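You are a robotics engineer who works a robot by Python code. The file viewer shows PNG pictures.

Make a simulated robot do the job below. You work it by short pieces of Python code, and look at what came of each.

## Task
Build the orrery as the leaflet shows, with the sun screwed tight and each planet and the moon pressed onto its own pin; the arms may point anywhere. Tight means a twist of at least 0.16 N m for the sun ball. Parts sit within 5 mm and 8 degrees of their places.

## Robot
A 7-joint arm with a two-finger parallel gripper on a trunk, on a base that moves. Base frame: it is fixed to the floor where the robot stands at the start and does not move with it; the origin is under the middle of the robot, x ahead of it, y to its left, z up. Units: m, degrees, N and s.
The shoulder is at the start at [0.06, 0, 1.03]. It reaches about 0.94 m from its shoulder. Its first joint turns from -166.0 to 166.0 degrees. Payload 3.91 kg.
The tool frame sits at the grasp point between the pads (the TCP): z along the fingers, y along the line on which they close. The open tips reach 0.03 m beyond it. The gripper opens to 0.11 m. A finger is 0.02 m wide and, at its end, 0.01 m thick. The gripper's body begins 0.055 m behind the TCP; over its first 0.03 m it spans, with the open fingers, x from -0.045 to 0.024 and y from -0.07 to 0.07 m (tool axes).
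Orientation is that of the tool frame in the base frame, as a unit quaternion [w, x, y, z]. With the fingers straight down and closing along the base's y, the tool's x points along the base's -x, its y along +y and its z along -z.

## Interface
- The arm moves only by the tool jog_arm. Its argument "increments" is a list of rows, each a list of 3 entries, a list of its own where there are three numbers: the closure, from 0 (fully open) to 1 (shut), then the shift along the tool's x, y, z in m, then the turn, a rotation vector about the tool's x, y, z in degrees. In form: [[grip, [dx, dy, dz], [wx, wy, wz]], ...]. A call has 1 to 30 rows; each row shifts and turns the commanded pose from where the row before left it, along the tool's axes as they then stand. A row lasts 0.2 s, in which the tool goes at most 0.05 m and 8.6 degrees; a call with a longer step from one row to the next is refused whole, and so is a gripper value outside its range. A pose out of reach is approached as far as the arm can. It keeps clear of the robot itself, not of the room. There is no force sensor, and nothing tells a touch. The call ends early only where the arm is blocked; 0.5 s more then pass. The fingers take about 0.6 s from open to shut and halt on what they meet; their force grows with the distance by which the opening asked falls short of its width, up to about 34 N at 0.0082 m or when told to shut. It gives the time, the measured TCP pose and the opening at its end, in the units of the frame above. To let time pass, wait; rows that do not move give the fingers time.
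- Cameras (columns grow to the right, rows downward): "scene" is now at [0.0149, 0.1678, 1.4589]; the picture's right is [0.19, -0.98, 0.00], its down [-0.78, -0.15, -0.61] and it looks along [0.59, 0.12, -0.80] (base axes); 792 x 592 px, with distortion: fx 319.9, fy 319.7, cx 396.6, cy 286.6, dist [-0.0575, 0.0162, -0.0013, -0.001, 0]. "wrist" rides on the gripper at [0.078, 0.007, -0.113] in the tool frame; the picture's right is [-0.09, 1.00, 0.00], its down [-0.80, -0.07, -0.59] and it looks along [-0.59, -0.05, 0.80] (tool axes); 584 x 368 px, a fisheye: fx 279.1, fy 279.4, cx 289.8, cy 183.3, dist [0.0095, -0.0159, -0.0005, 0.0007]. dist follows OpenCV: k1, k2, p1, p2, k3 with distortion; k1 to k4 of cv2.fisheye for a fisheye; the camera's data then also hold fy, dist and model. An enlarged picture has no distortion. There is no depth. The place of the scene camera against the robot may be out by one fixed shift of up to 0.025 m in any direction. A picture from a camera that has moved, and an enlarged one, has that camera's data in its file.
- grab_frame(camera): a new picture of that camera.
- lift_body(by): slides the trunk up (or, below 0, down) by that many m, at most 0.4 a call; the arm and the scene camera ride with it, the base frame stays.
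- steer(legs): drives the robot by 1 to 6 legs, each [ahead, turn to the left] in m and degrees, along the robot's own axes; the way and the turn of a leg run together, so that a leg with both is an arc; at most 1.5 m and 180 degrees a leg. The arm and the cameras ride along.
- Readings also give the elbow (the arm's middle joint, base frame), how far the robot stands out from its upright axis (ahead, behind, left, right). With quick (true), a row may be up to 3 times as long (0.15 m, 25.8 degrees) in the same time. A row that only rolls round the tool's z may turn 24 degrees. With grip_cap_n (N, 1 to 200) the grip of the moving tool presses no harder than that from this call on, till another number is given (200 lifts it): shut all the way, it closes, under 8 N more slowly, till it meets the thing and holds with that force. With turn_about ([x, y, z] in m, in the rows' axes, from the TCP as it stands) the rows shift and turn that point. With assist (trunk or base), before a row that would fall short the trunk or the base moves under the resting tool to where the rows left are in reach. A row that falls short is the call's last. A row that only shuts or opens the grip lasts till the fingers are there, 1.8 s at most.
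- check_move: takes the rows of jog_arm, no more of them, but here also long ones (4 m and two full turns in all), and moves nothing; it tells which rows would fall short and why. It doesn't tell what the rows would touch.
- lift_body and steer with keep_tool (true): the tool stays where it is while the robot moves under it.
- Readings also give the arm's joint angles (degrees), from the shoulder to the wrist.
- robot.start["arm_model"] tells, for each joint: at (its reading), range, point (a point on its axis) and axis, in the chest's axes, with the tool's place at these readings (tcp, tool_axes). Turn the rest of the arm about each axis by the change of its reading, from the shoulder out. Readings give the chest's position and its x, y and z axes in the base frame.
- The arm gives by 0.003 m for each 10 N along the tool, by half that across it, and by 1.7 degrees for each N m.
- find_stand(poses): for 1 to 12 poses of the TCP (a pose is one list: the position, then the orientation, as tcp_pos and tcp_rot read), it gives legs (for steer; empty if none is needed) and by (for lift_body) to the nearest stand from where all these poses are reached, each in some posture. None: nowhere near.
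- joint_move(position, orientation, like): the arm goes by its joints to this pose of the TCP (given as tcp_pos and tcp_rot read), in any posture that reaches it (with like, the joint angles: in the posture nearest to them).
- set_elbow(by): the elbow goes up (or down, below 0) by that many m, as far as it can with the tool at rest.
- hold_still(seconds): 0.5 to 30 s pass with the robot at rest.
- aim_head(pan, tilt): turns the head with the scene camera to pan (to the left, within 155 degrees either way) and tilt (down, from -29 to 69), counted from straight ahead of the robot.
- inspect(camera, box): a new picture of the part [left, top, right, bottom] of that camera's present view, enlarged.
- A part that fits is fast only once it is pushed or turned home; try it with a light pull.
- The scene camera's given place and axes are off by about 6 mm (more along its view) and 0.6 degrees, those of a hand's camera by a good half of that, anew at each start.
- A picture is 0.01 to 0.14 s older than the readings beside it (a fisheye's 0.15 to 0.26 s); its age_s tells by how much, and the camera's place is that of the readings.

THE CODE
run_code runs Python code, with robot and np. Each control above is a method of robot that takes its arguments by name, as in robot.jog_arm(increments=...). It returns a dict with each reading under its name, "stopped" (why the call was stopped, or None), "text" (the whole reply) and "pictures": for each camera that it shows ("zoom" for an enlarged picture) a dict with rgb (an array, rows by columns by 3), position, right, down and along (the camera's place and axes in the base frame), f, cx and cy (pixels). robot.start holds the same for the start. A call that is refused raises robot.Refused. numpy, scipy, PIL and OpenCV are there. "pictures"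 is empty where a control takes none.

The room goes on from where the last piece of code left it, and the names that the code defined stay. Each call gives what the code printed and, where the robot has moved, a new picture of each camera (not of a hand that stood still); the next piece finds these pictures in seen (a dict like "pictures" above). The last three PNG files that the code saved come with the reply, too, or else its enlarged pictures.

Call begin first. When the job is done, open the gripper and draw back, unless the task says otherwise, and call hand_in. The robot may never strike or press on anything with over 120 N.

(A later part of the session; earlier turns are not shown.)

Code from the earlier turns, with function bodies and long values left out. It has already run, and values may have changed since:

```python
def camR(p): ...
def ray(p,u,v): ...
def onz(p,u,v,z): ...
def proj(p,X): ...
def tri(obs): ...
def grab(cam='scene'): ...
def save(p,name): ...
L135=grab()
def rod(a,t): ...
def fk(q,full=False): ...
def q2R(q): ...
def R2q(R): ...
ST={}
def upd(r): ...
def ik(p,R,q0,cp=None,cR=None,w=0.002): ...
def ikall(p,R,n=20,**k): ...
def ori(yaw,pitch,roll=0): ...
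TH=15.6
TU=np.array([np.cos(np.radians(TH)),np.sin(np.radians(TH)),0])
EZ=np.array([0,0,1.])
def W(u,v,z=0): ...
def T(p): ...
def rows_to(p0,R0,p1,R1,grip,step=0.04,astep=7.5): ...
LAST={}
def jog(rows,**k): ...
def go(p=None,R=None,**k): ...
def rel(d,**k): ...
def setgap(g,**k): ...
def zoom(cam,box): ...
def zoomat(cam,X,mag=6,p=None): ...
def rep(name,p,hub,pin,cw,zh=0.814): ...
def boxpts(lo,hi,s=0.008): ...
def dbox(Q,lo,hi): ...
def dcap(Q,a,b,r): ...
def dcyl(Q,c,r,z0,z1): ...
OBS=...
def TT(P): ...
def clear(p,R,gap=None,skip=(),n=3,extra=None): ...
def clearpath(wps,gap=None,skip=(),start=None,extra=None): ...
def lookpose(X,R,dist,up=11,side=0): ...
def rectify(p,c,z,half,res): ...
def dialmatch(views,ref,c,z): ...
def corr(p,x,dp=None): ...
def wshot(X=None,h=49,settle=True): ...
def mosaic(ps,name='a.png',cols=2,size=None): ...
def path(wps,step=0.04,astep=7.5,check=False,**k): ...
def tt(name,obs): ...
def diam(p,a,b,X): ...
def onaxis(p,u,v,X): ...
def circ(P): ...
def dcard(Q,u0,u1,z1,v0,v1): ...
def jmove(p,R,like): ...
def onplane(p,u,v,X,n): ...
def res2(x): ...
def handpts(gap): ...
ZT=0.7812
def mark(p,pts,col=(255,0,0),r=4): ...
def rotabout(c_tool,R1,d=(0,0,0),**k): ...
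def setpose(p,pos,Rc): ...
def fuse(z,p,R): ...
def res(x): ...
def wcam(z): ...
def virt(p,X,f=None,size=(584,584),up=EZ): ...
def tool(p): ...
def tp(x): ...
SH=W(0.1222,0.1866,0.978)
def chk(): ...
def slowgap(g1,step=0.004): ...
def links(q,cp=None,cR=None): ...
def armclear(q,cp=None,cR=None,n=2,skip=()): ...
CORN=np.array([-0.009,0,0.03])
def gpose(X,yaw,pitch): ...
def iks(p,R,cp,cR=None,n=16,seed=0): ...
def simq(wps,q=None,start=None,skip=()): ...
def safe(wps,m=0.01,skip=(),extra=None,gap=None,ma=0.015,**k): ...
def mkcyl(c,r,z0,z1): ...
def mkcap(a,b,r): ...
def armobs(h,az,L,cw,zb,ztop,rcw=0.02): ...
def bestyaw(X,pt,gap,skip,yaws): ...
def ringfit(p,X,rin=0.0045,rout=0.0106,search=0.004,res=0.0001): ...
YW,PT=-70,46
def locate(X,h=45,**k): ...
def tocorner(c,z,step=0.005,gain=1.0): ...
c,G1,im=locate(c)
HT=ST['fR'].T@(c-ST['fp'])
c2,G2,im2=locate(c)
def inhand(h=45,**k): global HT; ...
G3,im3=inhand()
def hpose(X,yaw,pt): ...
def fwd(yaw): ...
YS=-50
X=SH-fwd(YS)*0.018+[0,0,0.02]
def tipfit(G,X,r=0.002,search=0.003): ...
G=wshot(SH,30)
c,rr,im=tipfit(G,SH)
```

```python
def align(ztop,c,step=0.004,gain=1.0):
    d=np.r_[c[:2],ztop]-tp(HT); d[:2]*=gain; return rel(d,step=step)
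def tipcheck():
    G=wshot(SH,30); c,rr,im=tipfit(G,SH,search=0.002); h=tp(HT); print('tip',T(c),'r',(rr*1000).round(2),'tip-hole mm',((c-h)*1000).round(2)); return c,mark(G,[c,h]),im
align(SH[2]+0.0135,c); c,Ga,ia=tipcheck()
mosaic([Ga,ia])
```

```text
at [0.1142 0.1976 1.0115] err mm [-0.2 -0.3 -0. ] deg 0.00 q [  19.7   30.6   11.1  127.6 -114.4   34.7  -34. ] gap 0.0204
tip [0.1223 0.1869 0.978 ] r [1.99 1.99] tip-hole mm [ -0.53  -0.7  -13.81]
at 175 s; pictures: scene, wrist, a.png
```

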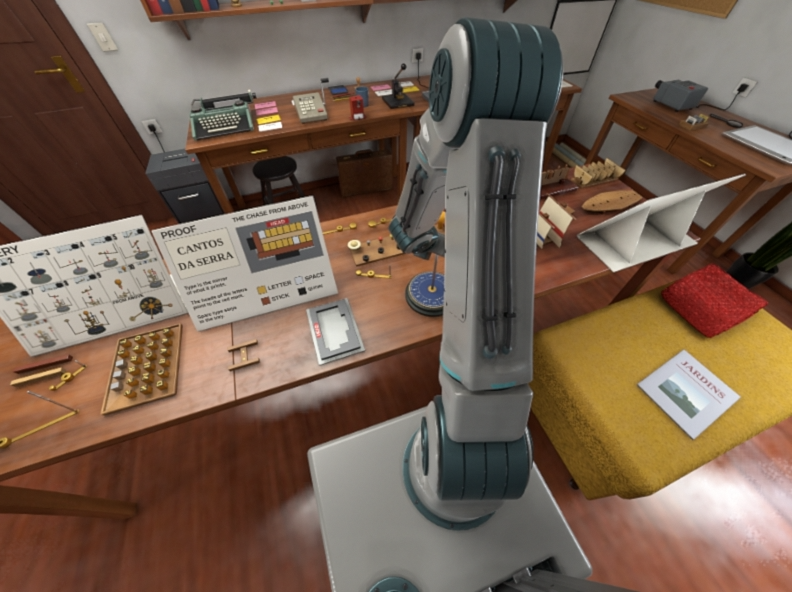

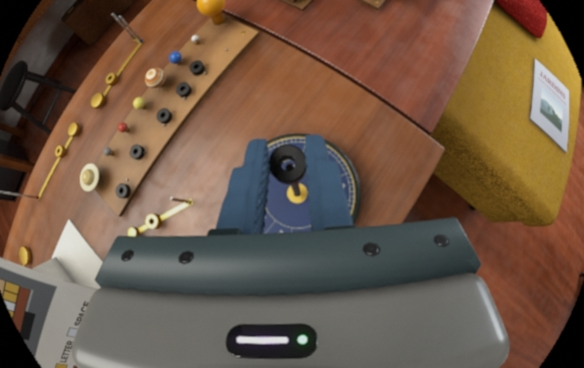

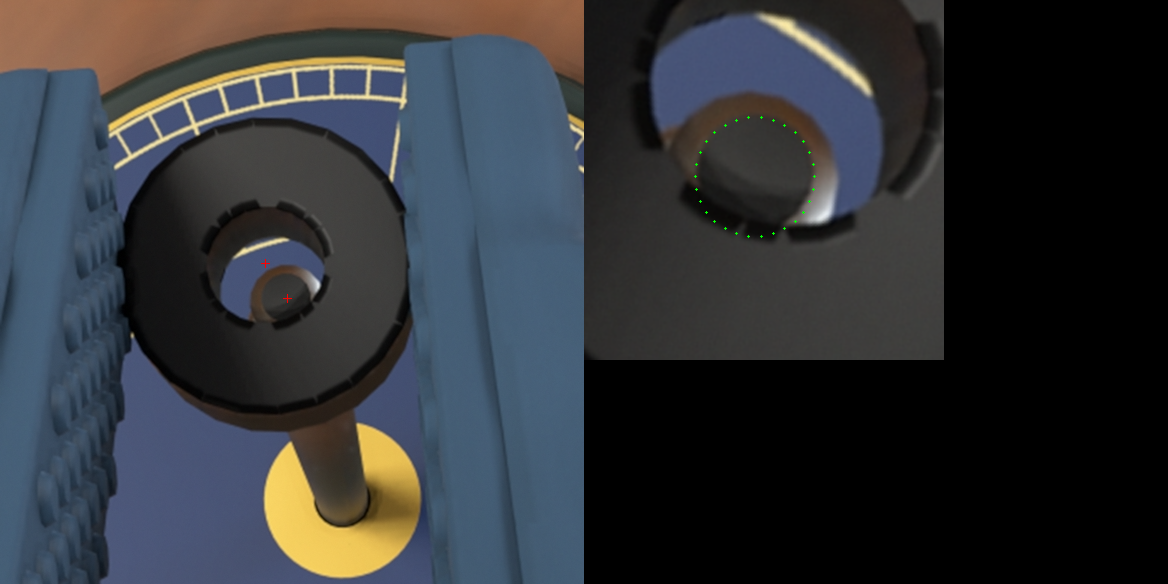

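```python
align(SH[2]+0.0125,c); align(SH[2]+0.001,c,gain=0,step=0.003); c,Ga,ia=tipcheck()
mosaic([Ga,ia])
```

```text
at [0.1124 0.197  1.0111] err mm [-1.  -0.6  0.8] deg 0.21 q [  19.8   30.6   11.1  127.9 -115.    34.8  -33.5] gap 0.0204
at [0.1122 0.1974 0.9973] err mm [-0.3  0.3 -1. ] deg 0.15 q [  19.9   32.6   11.4  127.9 -117.3   36.   -31. ] gap 0.0204
tip [0.1219 0.1864 0.978 ] r [2.05 2.05] tip-hole mm [ 0.81 -0.72  0.25]
at 177 s; pictures: scene, wrist, a.png
```

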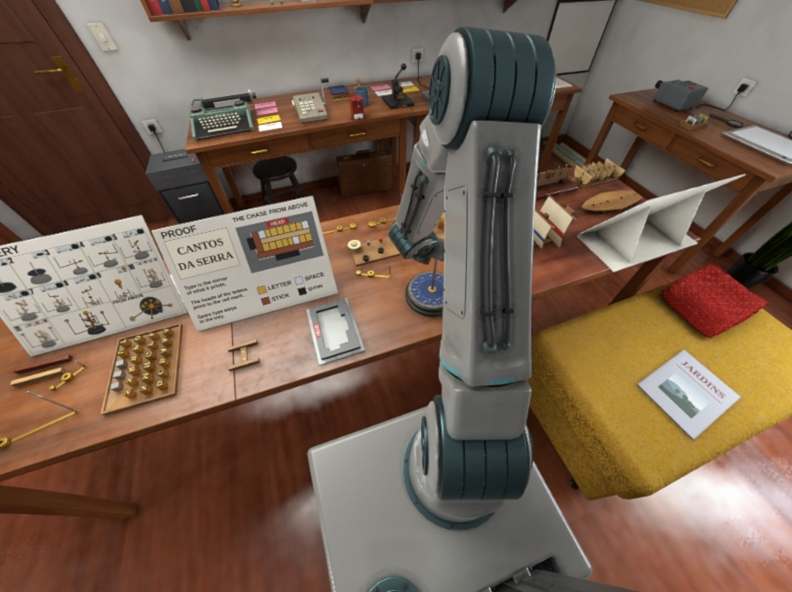

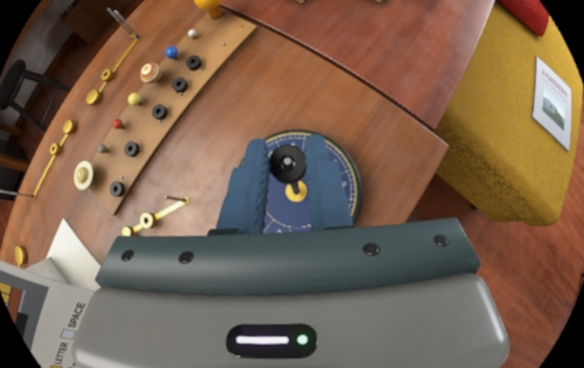

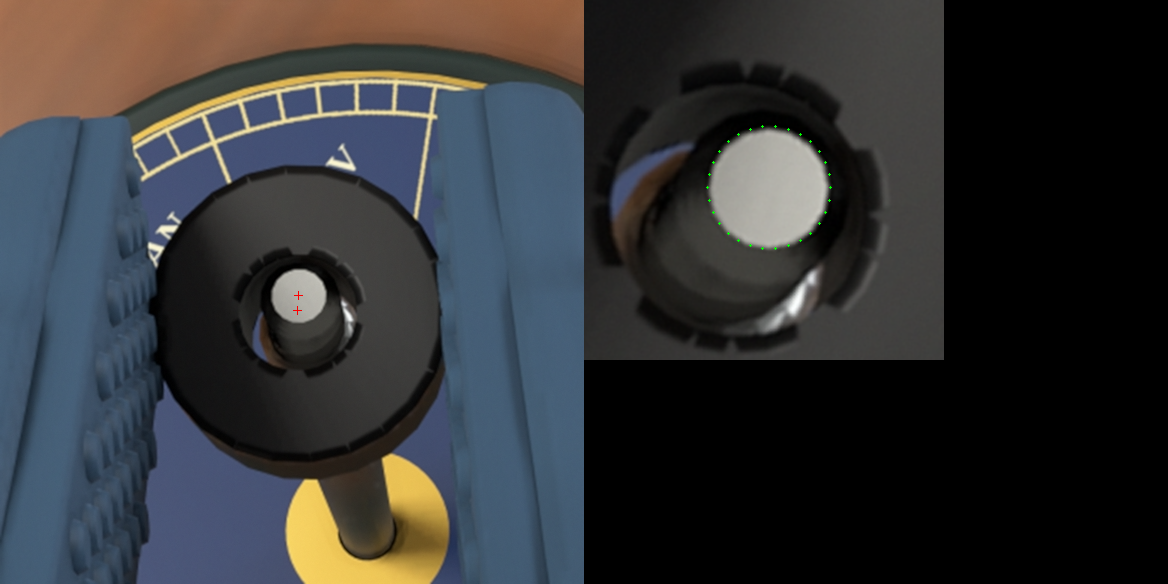

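```python
for i in range(4):
    e=(c-tp(HT))[:2]
    if np.linalg.norm(e)<0.0003: break
    rel(np.r_[e*0.8,0]); c,Ga,ia=tipcheck()
mosaic([Ga,ia])
```

```text
at [0.1143 0.1969 0.9973] err mm [ 1.5  0.6 -0.3] deg 0.00 q [  20.    32.5   11.3  127.9 -117.4   35.9  -30.9] gap 0.0204
tip [0.123  0.1867 0.978 ] r [2.04 2.04] tip-hole mm [0.73 0.29 0.88]
at [0.1135 0.198  0.9976] err mm [-1.5  0.7  0.4] deg 0.00 q [  20.    32.5   11.3  127.7 -117.2   35.8  -31.3] gap 0.0204
tip [0.1226 0.1869 0.978 ] r [2.03 2.03] tip-hole mm [-0.29  0.32 -0.1 ]
at [0.1135 0.198  0.9978] err mm [ 0.2 -0.3  0. ] deg 0.00 q [  20.    32.5   11.3  127.7 -117.2   35.8  -31.3] gap 0.0204
tip [0.1226 0.1869 0.978 ] r [2.03 2.03] tip-hole mm [-0.29  0.32 -0.05]
at [0.1144 0.1968 0.997 ] err mm [ 1.4 -1.2 -0.7] deg 0.00 q [  19.8   32.7   11.3  127.6 -117.2   36.   -31.1] gap 0.0204
tip [0.1223 0.1866 0.978 ] r [2.03 2.03] tip-hole mm [-0.39 -0.72  0.85]
at 181 s; pictures: scene, wrist, a.png
```

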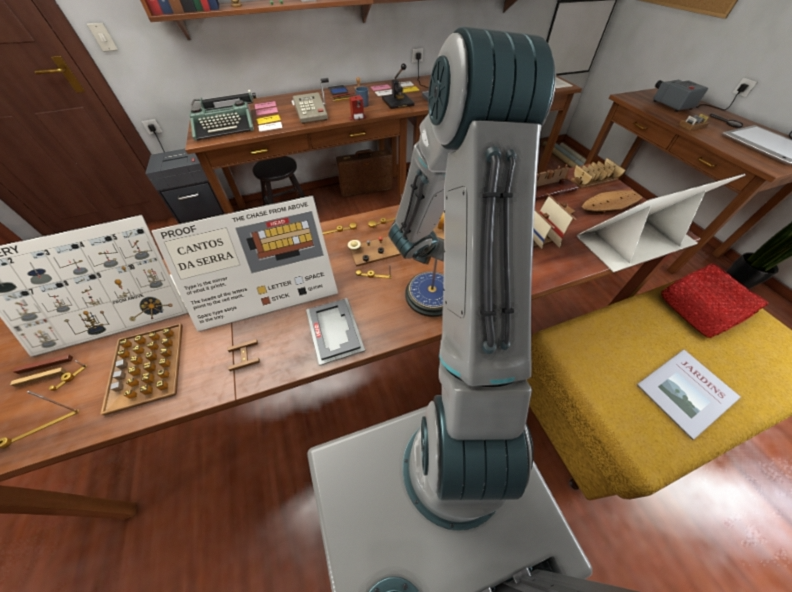

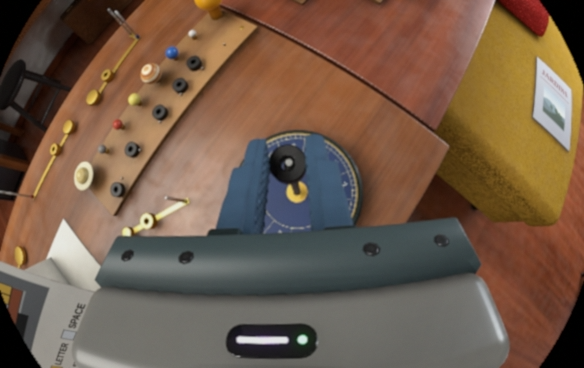

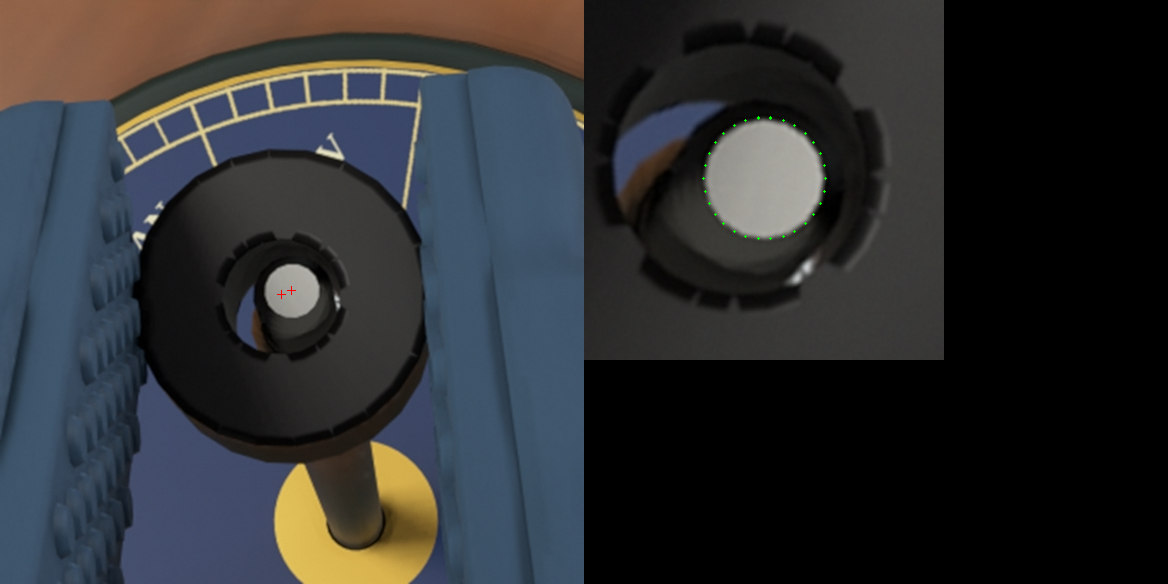

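```python
def centre(tol=0.0005,n=5):
    global c
    for i in range(n):
        e=(c-tp(HT))[:2]
        if np.linalg.norm(e)<tol: break
        rel(np.r_[e*0.6,0]); c,Ga,ia=tipcheck()
centre()
rel([0,0,-0.013],step=0.002)
G=wshot(tp(HT),35); print('hole',T(tp(HT))); 
a=np.linspace(0,2*np.pi,24,endpoint=False)
def ringpts(r=0.0108): return tp(HT)+np.c_[r*np.cos(a),r*np.sin(a),0*a]
save(mark(G,np.vstack([ringpts(),SH]),r=2),'a.png')
```

```text
at [0.1133 0.1981 0.9991] err mm [-1.2  1.4  2.1] deg 0.00 q [  19.9   32.5   11.3  127.8 -117.3   35.9  -31.1] gap 0.0204
tip [0.1229 0.1867 0.978 ] r [2.05 2.05] tip-hole mm [ 0.79  0.1  -0.92]
at [0.1131 0.198  0.9991] err mm [-0.4 -0.1  0. ] deg 0.00 q [  20.    32.5   11.3  127.8 -117.3   35.9  -31.1] gap 0.0204
tip [0.123  0.1868 0.978 ] r [2.05 2.05] tip-hole mm [ 0.77  0.11 -0.87]
at [0.1139 0.1965 0.9984] err mm [ 0.7 -1.3 -0.7] deg 0.00 q [  19.9   32.5   11.3  127.6 -117.2   35.8  -31.2] gap 0.0204
tip [0.1224 0.1864 0.978 ] r [2.03 2.03] tip-hole mm [-0.38  0.2  -0.18]
at [0.1146 0.1973 0.9847] err mm [ 0.4  0.9 -0.7] deg 0.00 q [  21.3   34.7   13.   127.5 -119.2   37.6  -29.5] gap 0.0204
hole [0.1231 0.187  0.9644]
at 186 s; pictures: scene, wrist, a.png
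```

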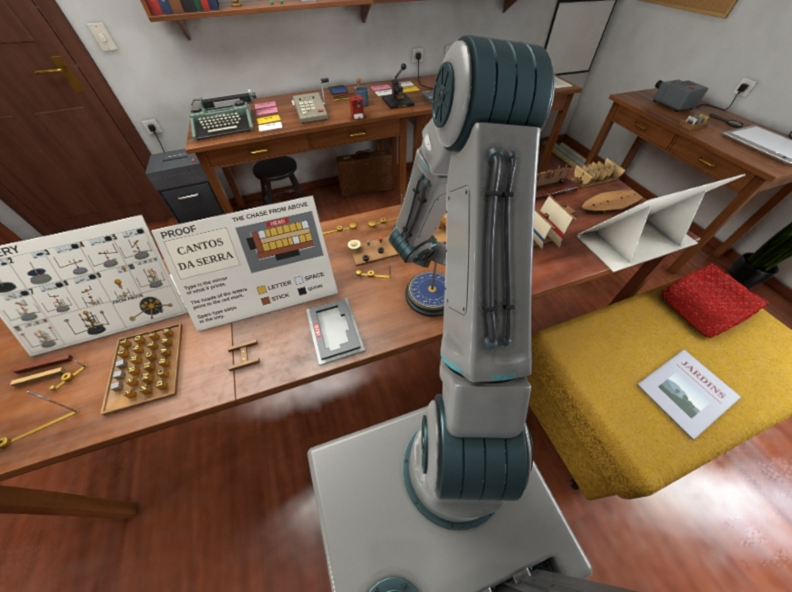

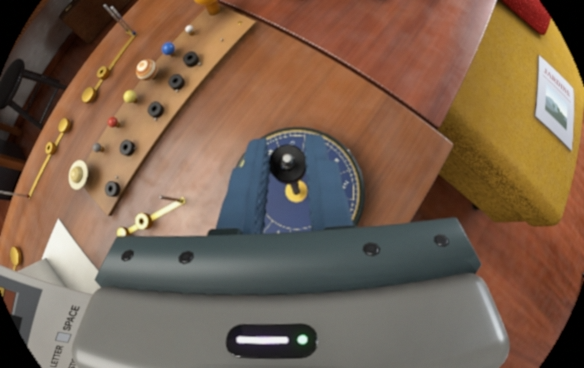

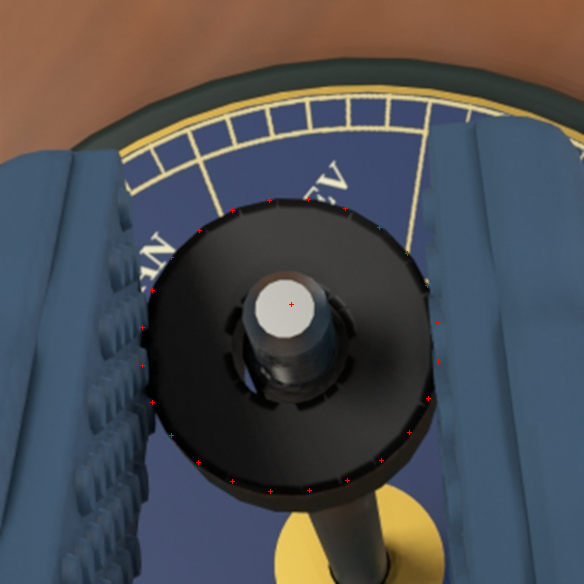

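```python
SH=W(0.1225,0.1867,0.978)
def descend(zend,stage=0.035):
    gs=[]; z=tp(HT)[2]; n=max(1,int(np.ceil((z-zend)/stage)))
    for zz in np.linspace(z,zend,n+1)[1:]:
        X=tp(HT); rel(np.r_[(SH-X)[:2]*0.4,zz-X[2]],step=0.005)
        G=wshot(tp(HT),45); X=tp(HT); print('   hole',T(X),'off',((X-SH)*1000)[:2].round(1),armclear(ST['q'],n=1)); gs.append(mark(G,ringpts(),r=2))
        if np.linalg.norm((X-SH)[:2])>0.003: print('OFF AXIS'); break
    return gs
gs=descend(0.86); mosaic(gs,cols=3,size=(450,450))
Q=zoomat('scene',SH-[0,0,0.05],3); save(Q,'b.png')
```

```text
at [0.1142 0.1985 0.9508] err mm [-0.4  1.3  0.8] deg 0.00 q [  21.8   40.1   13.3  126.8 -124.5   40.8  -24.2] gap 0.0204
   hole [0.1236 0.1873 0.9304] off [0.9 0.9] [(0.139, 'fore', 'shaft')]
at [0.1136 0.1972 0.9146] err mm [ 0.2 -1.1 -0.6] deg 0.15 q [  22.    45.8   13.4  125.6 -129.    44.1  -19.8] gap 0.0204
   hole [0.1221 0.1866 0.8949] off [-0.4 -0.2] [(0.119, 'fore', 'shaft')]
at [0.1144 0.1971 0.8807] err mm [0.9 0.1 0.7] deg 0.00 q [  22.    51.4   13.3  123.7 -132.4   46.8  -16.6] gap 0.0204
   hole [0.1233 0.1861 0.8602] off [ 0.9 -0.3] [(0.105, 'fore', 'shaft')]
at 193 s; pictures: scene, wrist, a.png, b.png
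```

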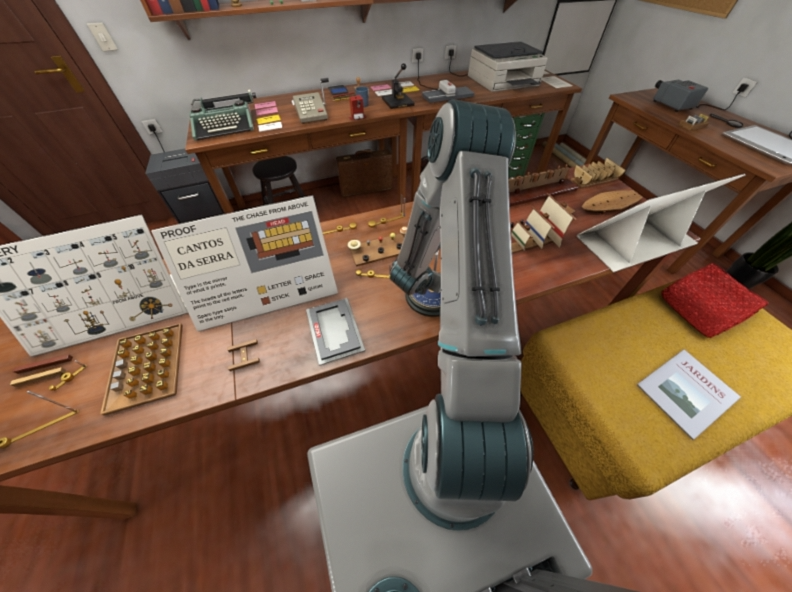

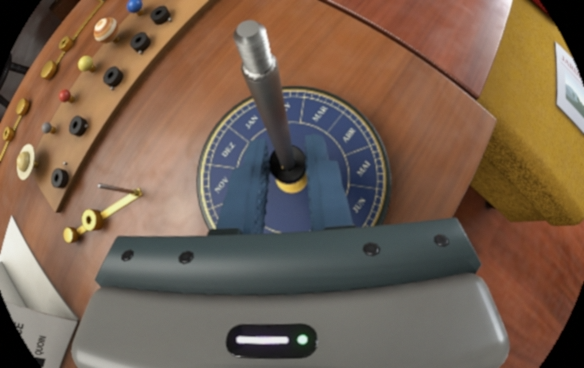

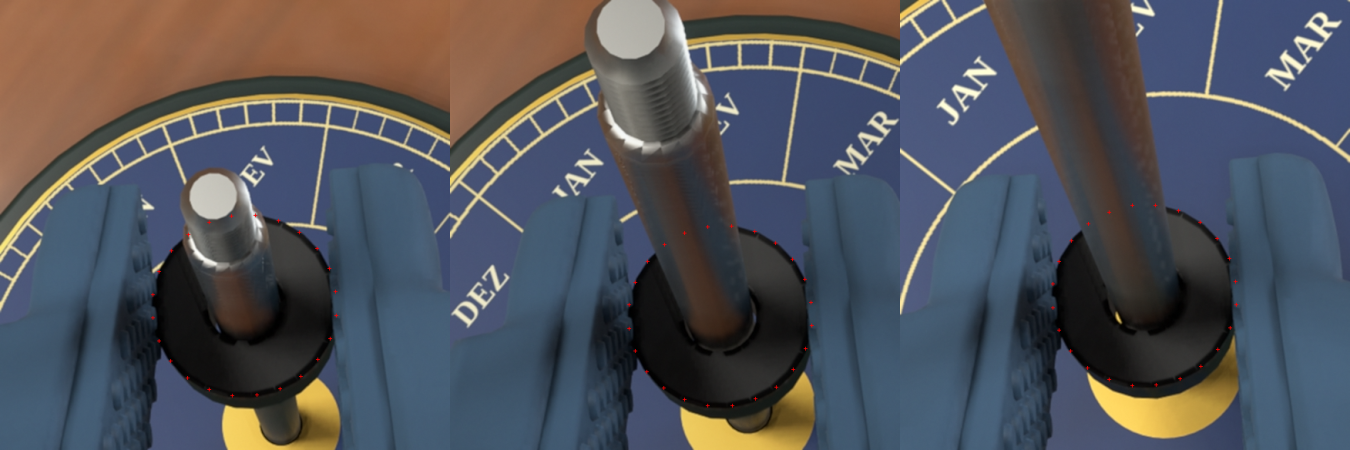

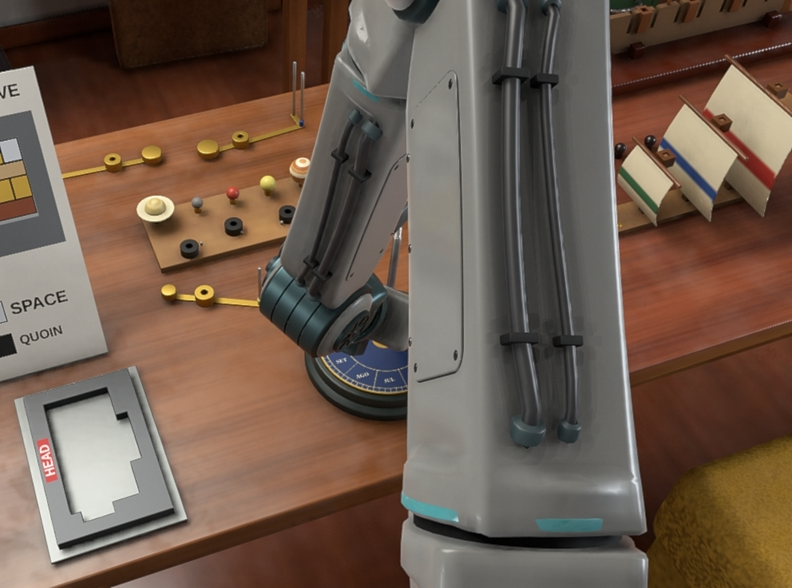

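```python
gs=descend(0.8268)
setgap(0.034); G=wshot(tp(HT),60)
rel(-fwd(YS)*0.04+[0,0,0.012],step=0.01)
G2=wshot(W(0.1225,0.1867,0.825),70); mosaic([gs[-1],G,G2],cols=3,size=(480,480))
```

```text
at [0.1144 0.1981 0.8464] err mm [ 0.1  0.9 -0.8] deg 0.19 q [  21.9   56.7   12.9  121.4 -135.1   49.1  -14.1] gap 0.0204
   hole [0.1229 0.187  0.8263] off [0.3 0.4] [(0.097, 'fore', 'shaft')]
gap 0.0346
at [0.087  0.2284 0.8588] err mm [-1.6 -0.8  0.5] deg 0.11 q [  19.8   54.5   14.7  127.6 -133.6   53.1  -11.1] gap 0.0346
at 198 s; pictures: scene, wrist, a.png
```

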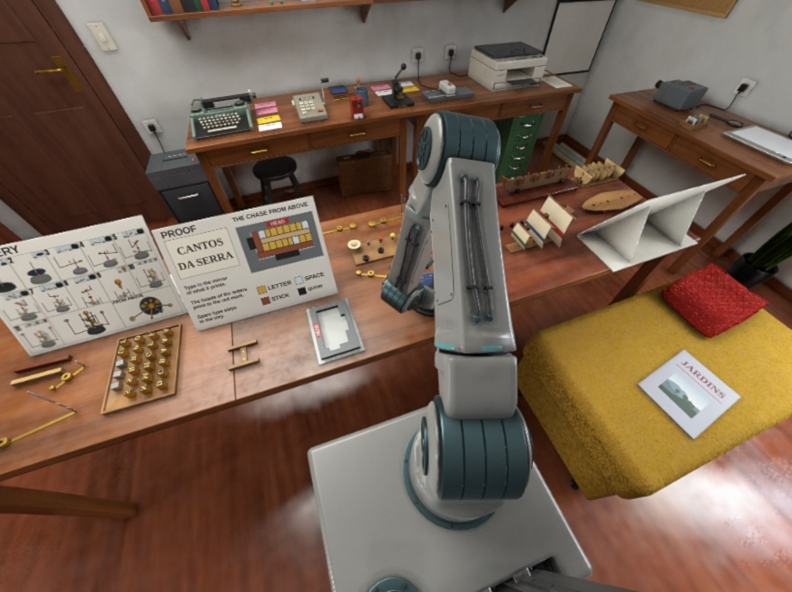

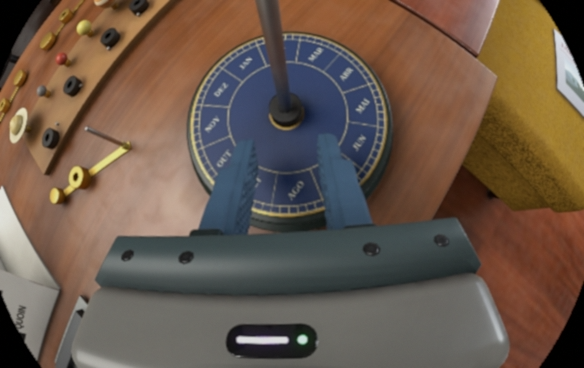

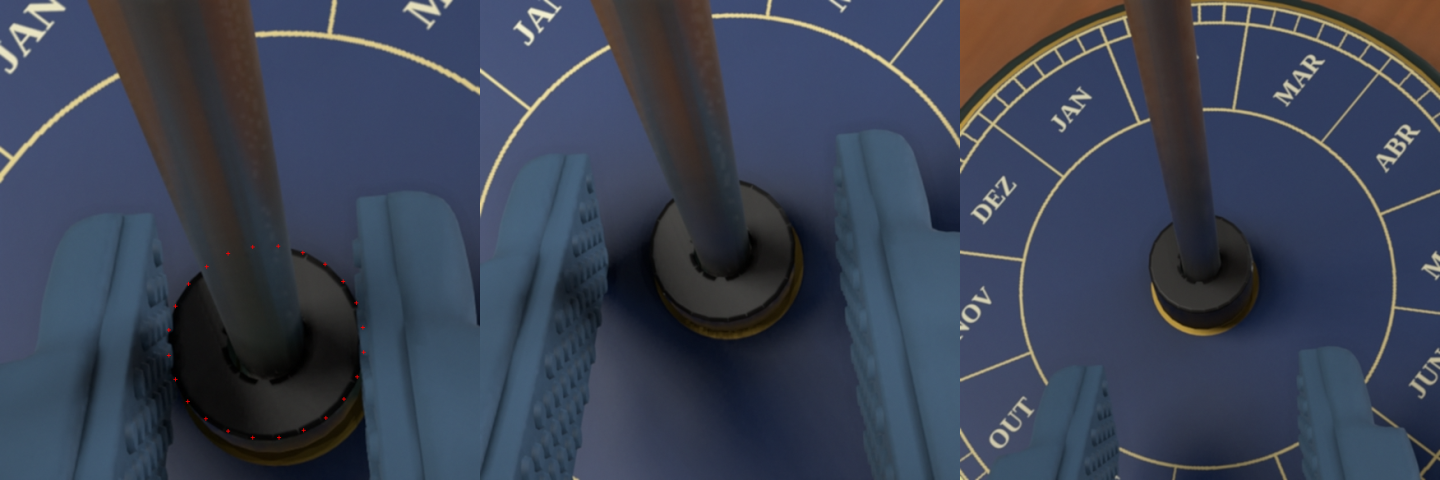

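```python
safe([(ST['p']-fwd(YS)*0.02+[0,0,0.30],None),gpose(W(-0.03,0.33,1.2),-40,70)],m=0.005)
print(LAST['r']['text'])
for q in [(345,412),(383,360),(236,345),(610,456),(668,333),(607,315),(585,280)]: print(q,T(onz(L135,*q,0)))
for q in [(328,333),(396,253)]: print(q,T(onz(L135,*q,0.72)))
upd(robot.aim_head(pan=70,tilt=40)); LL=grab()
```

```text
clear [(0.0271, 'fing', 'stand'), (0.028, 'fing', 'shaft')] (0.143, 'fore', 'shaft')
at [-0.0297  0.3292  1.2314] err mm [ 2.2 -1.4  0.1] deg 0.18 q [  14.   -14.4   11.2  128.6  -11.9   50.1 -136.3] gap 0.0346
   arm [(0.442, 'upper', 'chase')]
time_s: 201.4
tcp_pos: [0.5149, 0.0965, 1.2314]
tcp_rot: [0.036, 0.963, -0.207, 0.169]
finger_gap: 0.0346
joint angles: [14.0, -14.4, 11.2, 128.6, -11.9, 50.1, -136.3]
elbow: [0.1251, 0.0595, 1.5347]
joints allow a turn about the tool's z of: [360.0, -40.0]
trunk travel left (down, up): [-0.603, 0.007]
robot x, y, heading: [0.1257, 0.0358, 15.7]
stands out: [0.434, 0.258, 0.258, 0.258]
chest position: [0.1246, 0.0359, 1.1571]
chest axes: [[0.9625, 0.2712, -0.0001], [-0.2712, 0.9625, -0.0001], [0.0001, 0.0001, 1.0]]
head pan, tilt: [-19.9, 50.1]
(345, 412) [-1.2039  1.0996  0.    ]
(383, 360) [-1.1943  1.4602  0.    ]
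(236, 345) [-2.0204  1.1063  0.    ]
(610, 456) [0.0205 1.5276 0.    ]
(668, 333) [0.2964 2.5048 0.    ]
(607, 315) [-0.0706  2.4734  0.    ]
(585, 280) [-0.2444  2.7604  0.    ]
(328, 333) [-1.1611  1.0851  0.72  ]
(396, 253) [-1.171   1.5732  0.72  ]
at 203 s; pictures: scene, wrist
```

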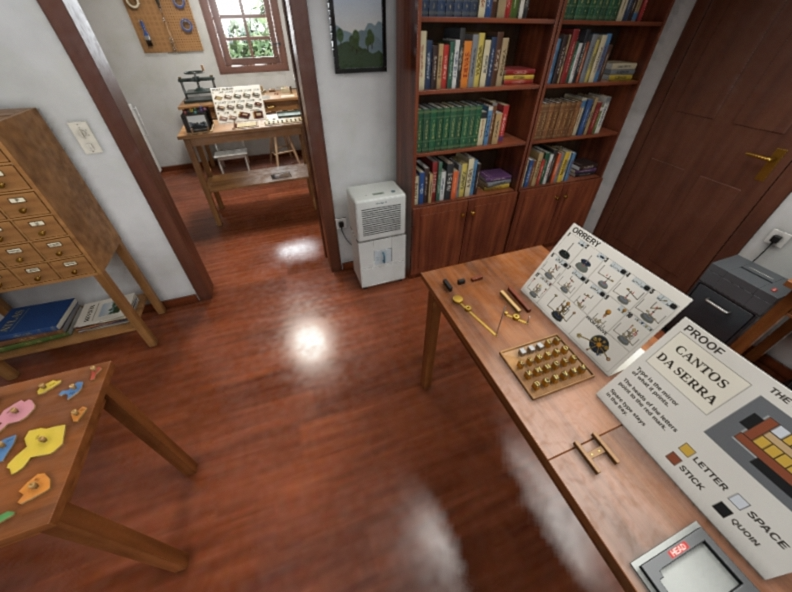

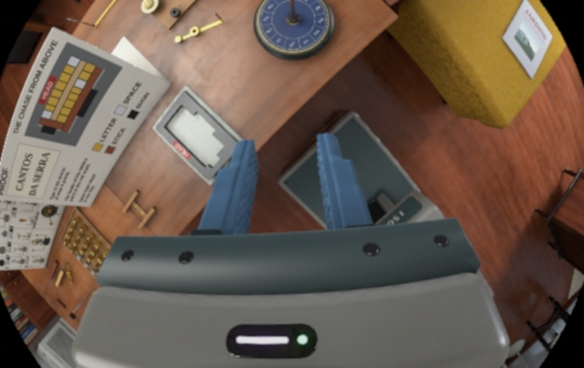

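```python
def bpos(): 
    h=np.degrees(np.arctan2(ST['cR'][1,0],ST['cR'][0,0]))-TH; return T(ST['cp'])[:2],(h+180)%360-180
def drive(legs):
    r=upd(robot.steer(legs=[[float(a),float(b)] for a,b in legs])); print('base',bpos()); 
    if r.get('stopped'): raise RuntimeError(r['text'])
def turnto(h):
    d=(h-bpos()[1]+180)%360-180
    if abs(d)>0.3: drive([[0,d]])
def driveto(u,v,back=False):
    p,h=bpos(); d=np.array([u,v])-p; L=np.linalg.norm(d); hd=np.degrees(np.arctan2(d[1],d[0]))+(180 if back else 0)
    turnto(hd); n=int(np.ceil(L/1.4)); drive([[(-L if back else L)/n,0]]*n)
drive([[-0.1,0]]); driveto(-0.52,2.02); turnto(0)
upd(robot.aim_head(pan=0,tilt=45));
```

```text
base (array([-0.5222,  0.3734]), np.float64(0.03452212590735826))
base (array([-0.5227,  0.3731]), np.float64(90.98839003141563))
base (array([-0.539 ,  2.0301]), np.float64(90.28479461826714))
base (array([-0.5385,  2.0308]), np.float64(0.9230801062185776))
at 224 s; pictures: scene, wrist
```

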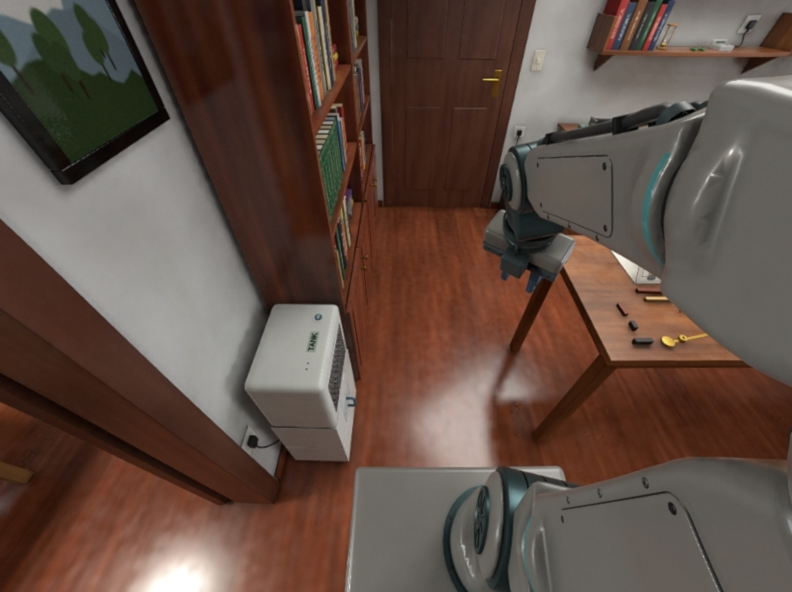

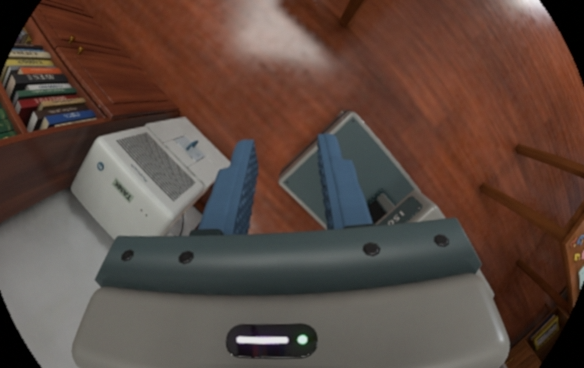

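```python
S=seen['scene']
for q,z in [((349,461),0),((358,380),0),((374,232),0),((535,437),0),((513,349),0),((608,362),.79),((558,238),.79),((440,207),0)]: print(q,T(onz(S,*q,z)))
driveto(1.04,2.0); turnto(-90)
upd(robot.aim_head(pan=5,tilt=45));
```

```text
(349, 461) [-0.0613  2.4073  0.    ]
(358, 380) [0.3552 2.4069 0.    ]
(374, 232) [1.7423 2.4124 0.    ]
(535, 437) [0.0568 1.5123 0.    ]
(513, 349) [ 0.5707  1.5032 -0.    ]
(608, 362) [-0.0096  1.5617  0.79  ]
(558, 238) [0.6035 1.5047 0.79  ]
(440, 207) [2.1593 1.8156 0.    ]
base (array([-0.5385,  2.0309]), np.float64(-1.1635305718669713))
base (array([1.052, 2.   ]), np.float64(-1.1941293997378466))
base (array([1.0501, 2.0003]), np.float64(-91.00925821061884))
at 238 s; pictures: scene, wrist
```

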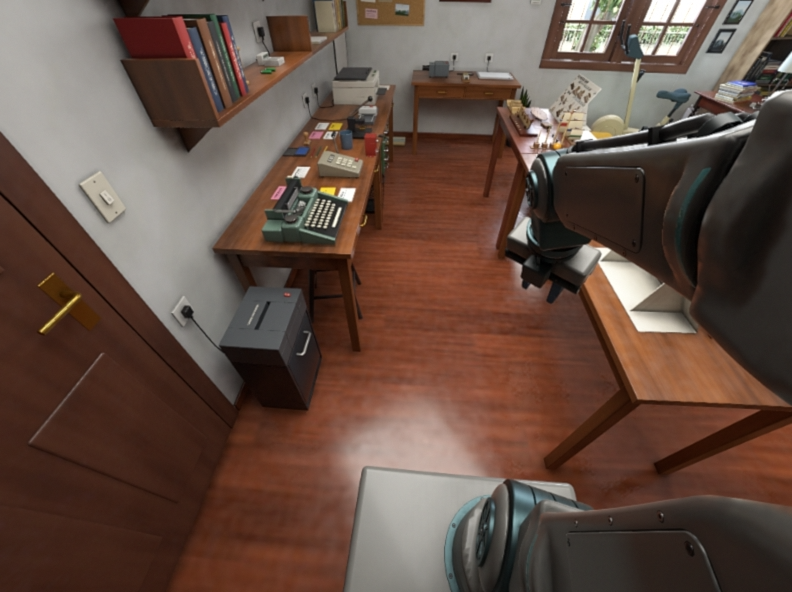

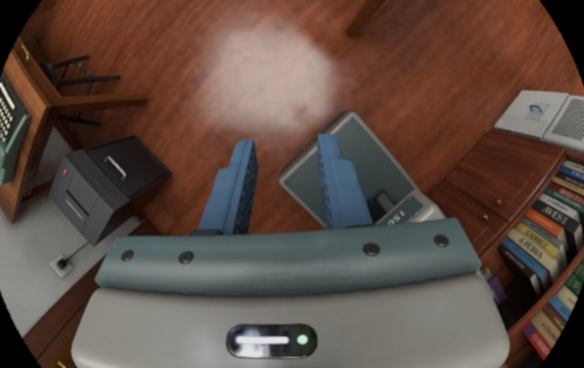

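```python
S=seen['scene']
for q,z in [((352,256),.76),((392,88),.76),((636,402),.79),((548,466),0),((502,256),0),((356,349),0),((361,318),0)]: print(q,T(onz(S,*q,z)))
driveto(1.04,0.74); turnto(180)
upd(robot.aim_head(pan=-10,tilt=55));
```

```text
(352, 256) [1.465  0.9693 0.76  ]
(392, 88) [ 1.5237 -1.7471  0.76  ]
(636, 402) [0.5897 1.5578 0.79  ]
(548, 466) [0.5414 1.4957 0.    ]
(502, 256) [ 0.5198 -0.0244  0.    ]
(356, 349) [1.5265 0.9156 0.    ]
(361, 318) [1.5323 0.6778 0.    ]
base (array([1.0501, 2.0003]), np.float64(-90.48257020014935))
base (array([1.0364, 0.7522]), np.float64(-90.75494828812526))
base (array([1.0372, 0.7525]), np.float64(-179.6372889652697))
at 250 s; pictures: scene, wrist
```

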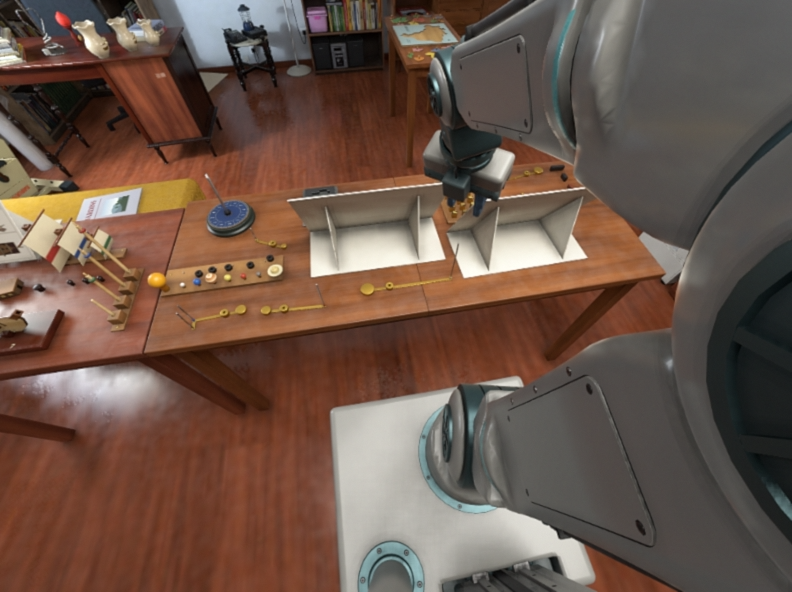

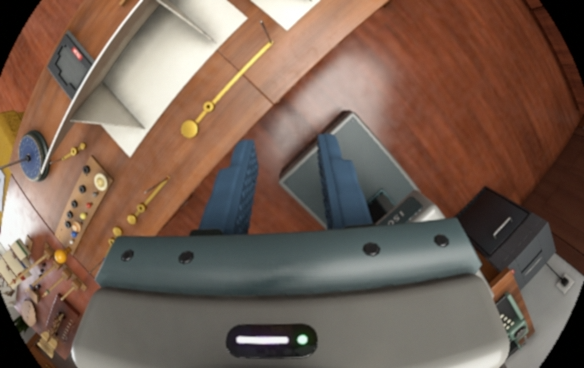

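```python
Zq=zoomat('scene',W(0.49,0.72,0.83),3.5); Zr=zoomat('scene',W(0.51,0.33,0.80),4)
OBS['proofback']=lambda Q:np.minimum(dbox(Q,[0.2,0.46,ZT],[0.425,0.9,ZT+0.004]),np.maximum(dbox(Q,[0.2,0.46,ZT],[0.425,0.9,1.06]),(Q[:,0]-0.425)*0.97+(Q[:,2]-ZT)*0.21))
OBS['orreryback']=lambda Q:dbox(Q,[0.3,0.905,ZT],[0.51,1.36,1.06])
OBS['aSat']=armobs((0.492,0.687),90.3,0.183,0.063,ZT,0.96,0.02)
YW,PT=155,46
safe([gpose(W(0.54,0.66,1.05),YW,55),gpose(W(0.51,0.75,0.90),YW,PT)])
Sa=wshot(W(0.49,0.70,0.79),90); Sa2=wshot(W(0.49,0.87,0.86),90,False)
safe([gpose(W(0.495,0.685,0.86),YW,PT)])
Sb=wshot(W(0.49,0.67,0.79),90); Sb2=wshot(W(0.49,0.87,0.86),90,False)
mosaic([Sa,Sa2,Sb,Sb2]); mosaic([Zq,Zr],'b.png')
```

```text
clear [(0.0868, 'fing', 'proofback'), (0.0879, 'fing', 'aSat')] (0.205, 'fore', 'orreryback')
at [0.5242 0.7428 0.9279] err mm [ 1.4 -0.8  0.1] deg 0.28 q [   6.3   42.5   19.8  136.3 -134.9   50.   -16.5] gap 0.0346
   arm [(0.207, 'fore', 'orreryback')]
clear [(0.0638, 'fing', 'proofback'), (0.0644, 'fing', 'aSat')] (0.162, 'fore', 'aMars')
at [0.5079 0.6804 0.8855] err mm [-0.5  1.4 -2.3] deg 0.35 q [  -1.8   51.3   21.   128.6 -128.8   54.7  -16.8] gap 0.0346
   arm [(0.161, 'fore', 'aMars')]
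at 254 s; pictures: scene, wrist, a.png, b.png
```

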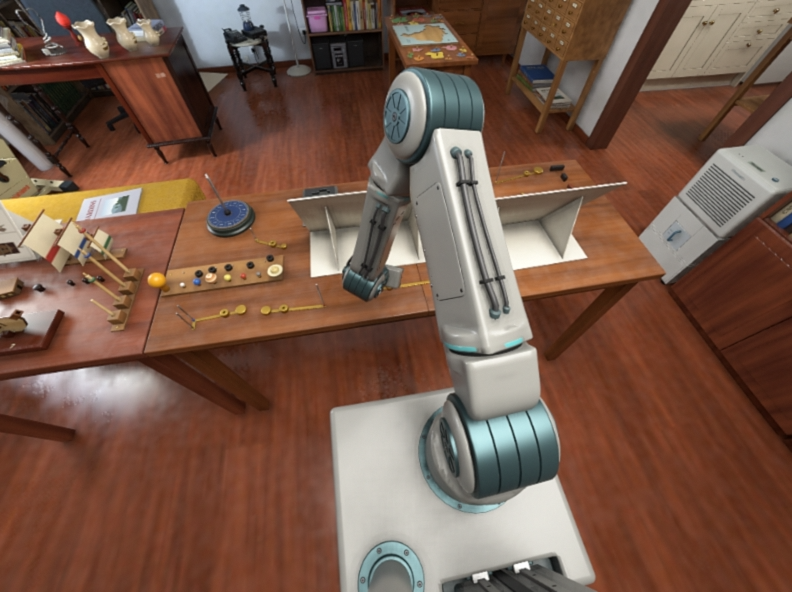

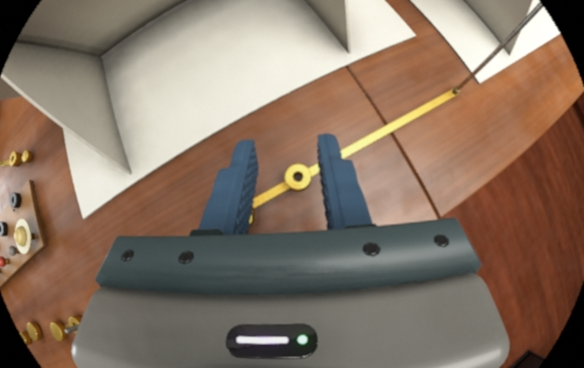

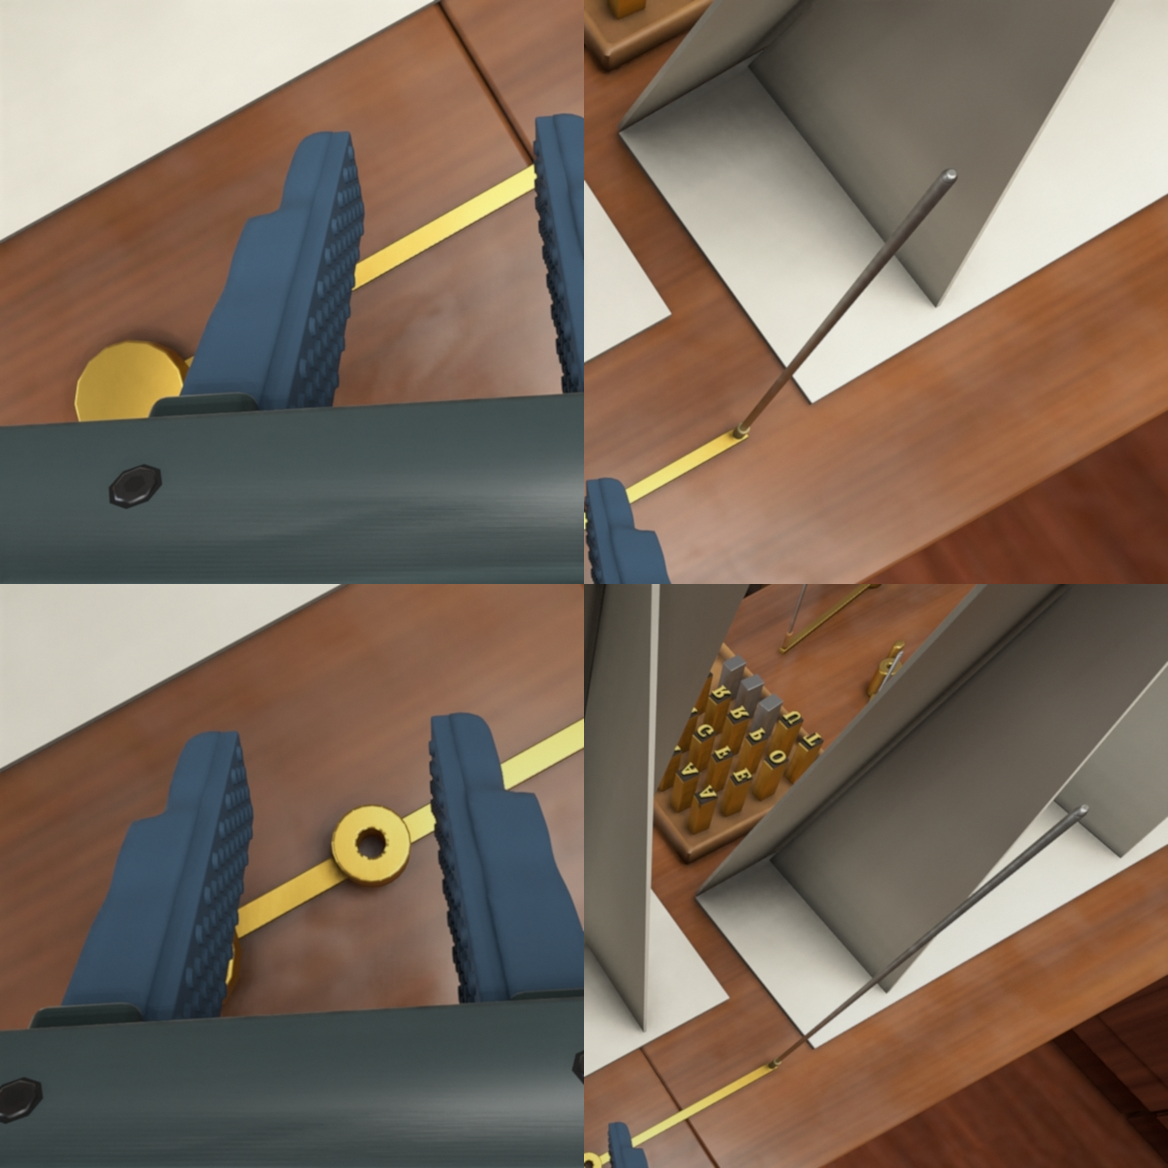

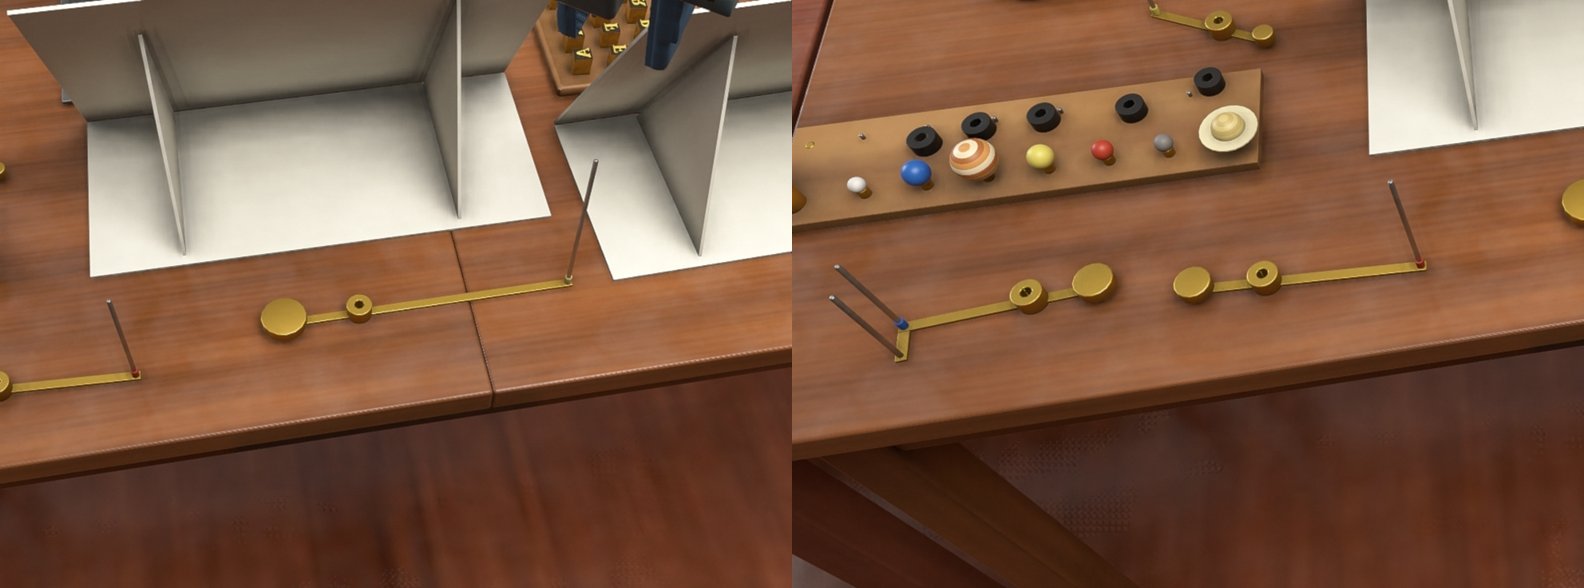

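```python
Sb1=wshot(W(0.495,0.688,0.795),35,False)
pt_=tt('pin top',[(Sa2,951-584,174),(Sb2,1084-584,808-584)]); tt('pin foot',[(Sa2,741-584,431),(Sb2,775-584,1064-584)]); tt('foot corner',[(Sa2,811-584,403),(Sb2,814-584,1048-584)])
safe([gpose(W(0.59,0.68,0.815),180,40)])
Sc=wshot(W(0.495,0.68,0.79),55); sc=virt(Sc,W(0.495,0.67,0.79),1800,(800,500)); sb=virt(Sb1,W(0.495,0.688,0.795),2400,(500,500),up=-TU)
mosaic([sc,sb])
```

```text
pin top [0.4905 0.877  0.9401] [0.04, 0.04]
pin foot [0.491  0.8768 0.7862] [0.35, 0.35]
foot corner [0.4945 0.9184 0.7808] [0.01, 0.01]
clear [(0.0332, 'fing', 'table'), (0.0537, 'fing', 'aSat')] (0.172, 'fore', 'aMars')
at [0.6058 0.6768 0.8445] err mm [-0.5 -3.4  3.3] deg 0.47 q [ -11.1   61.9    7.1  145.2 -163.8   77.4    1.3] gap 0.0346
   arm [(0.207, 'fore', 'table')]
at 256 s; pictures: scene, wrist, a.png
```

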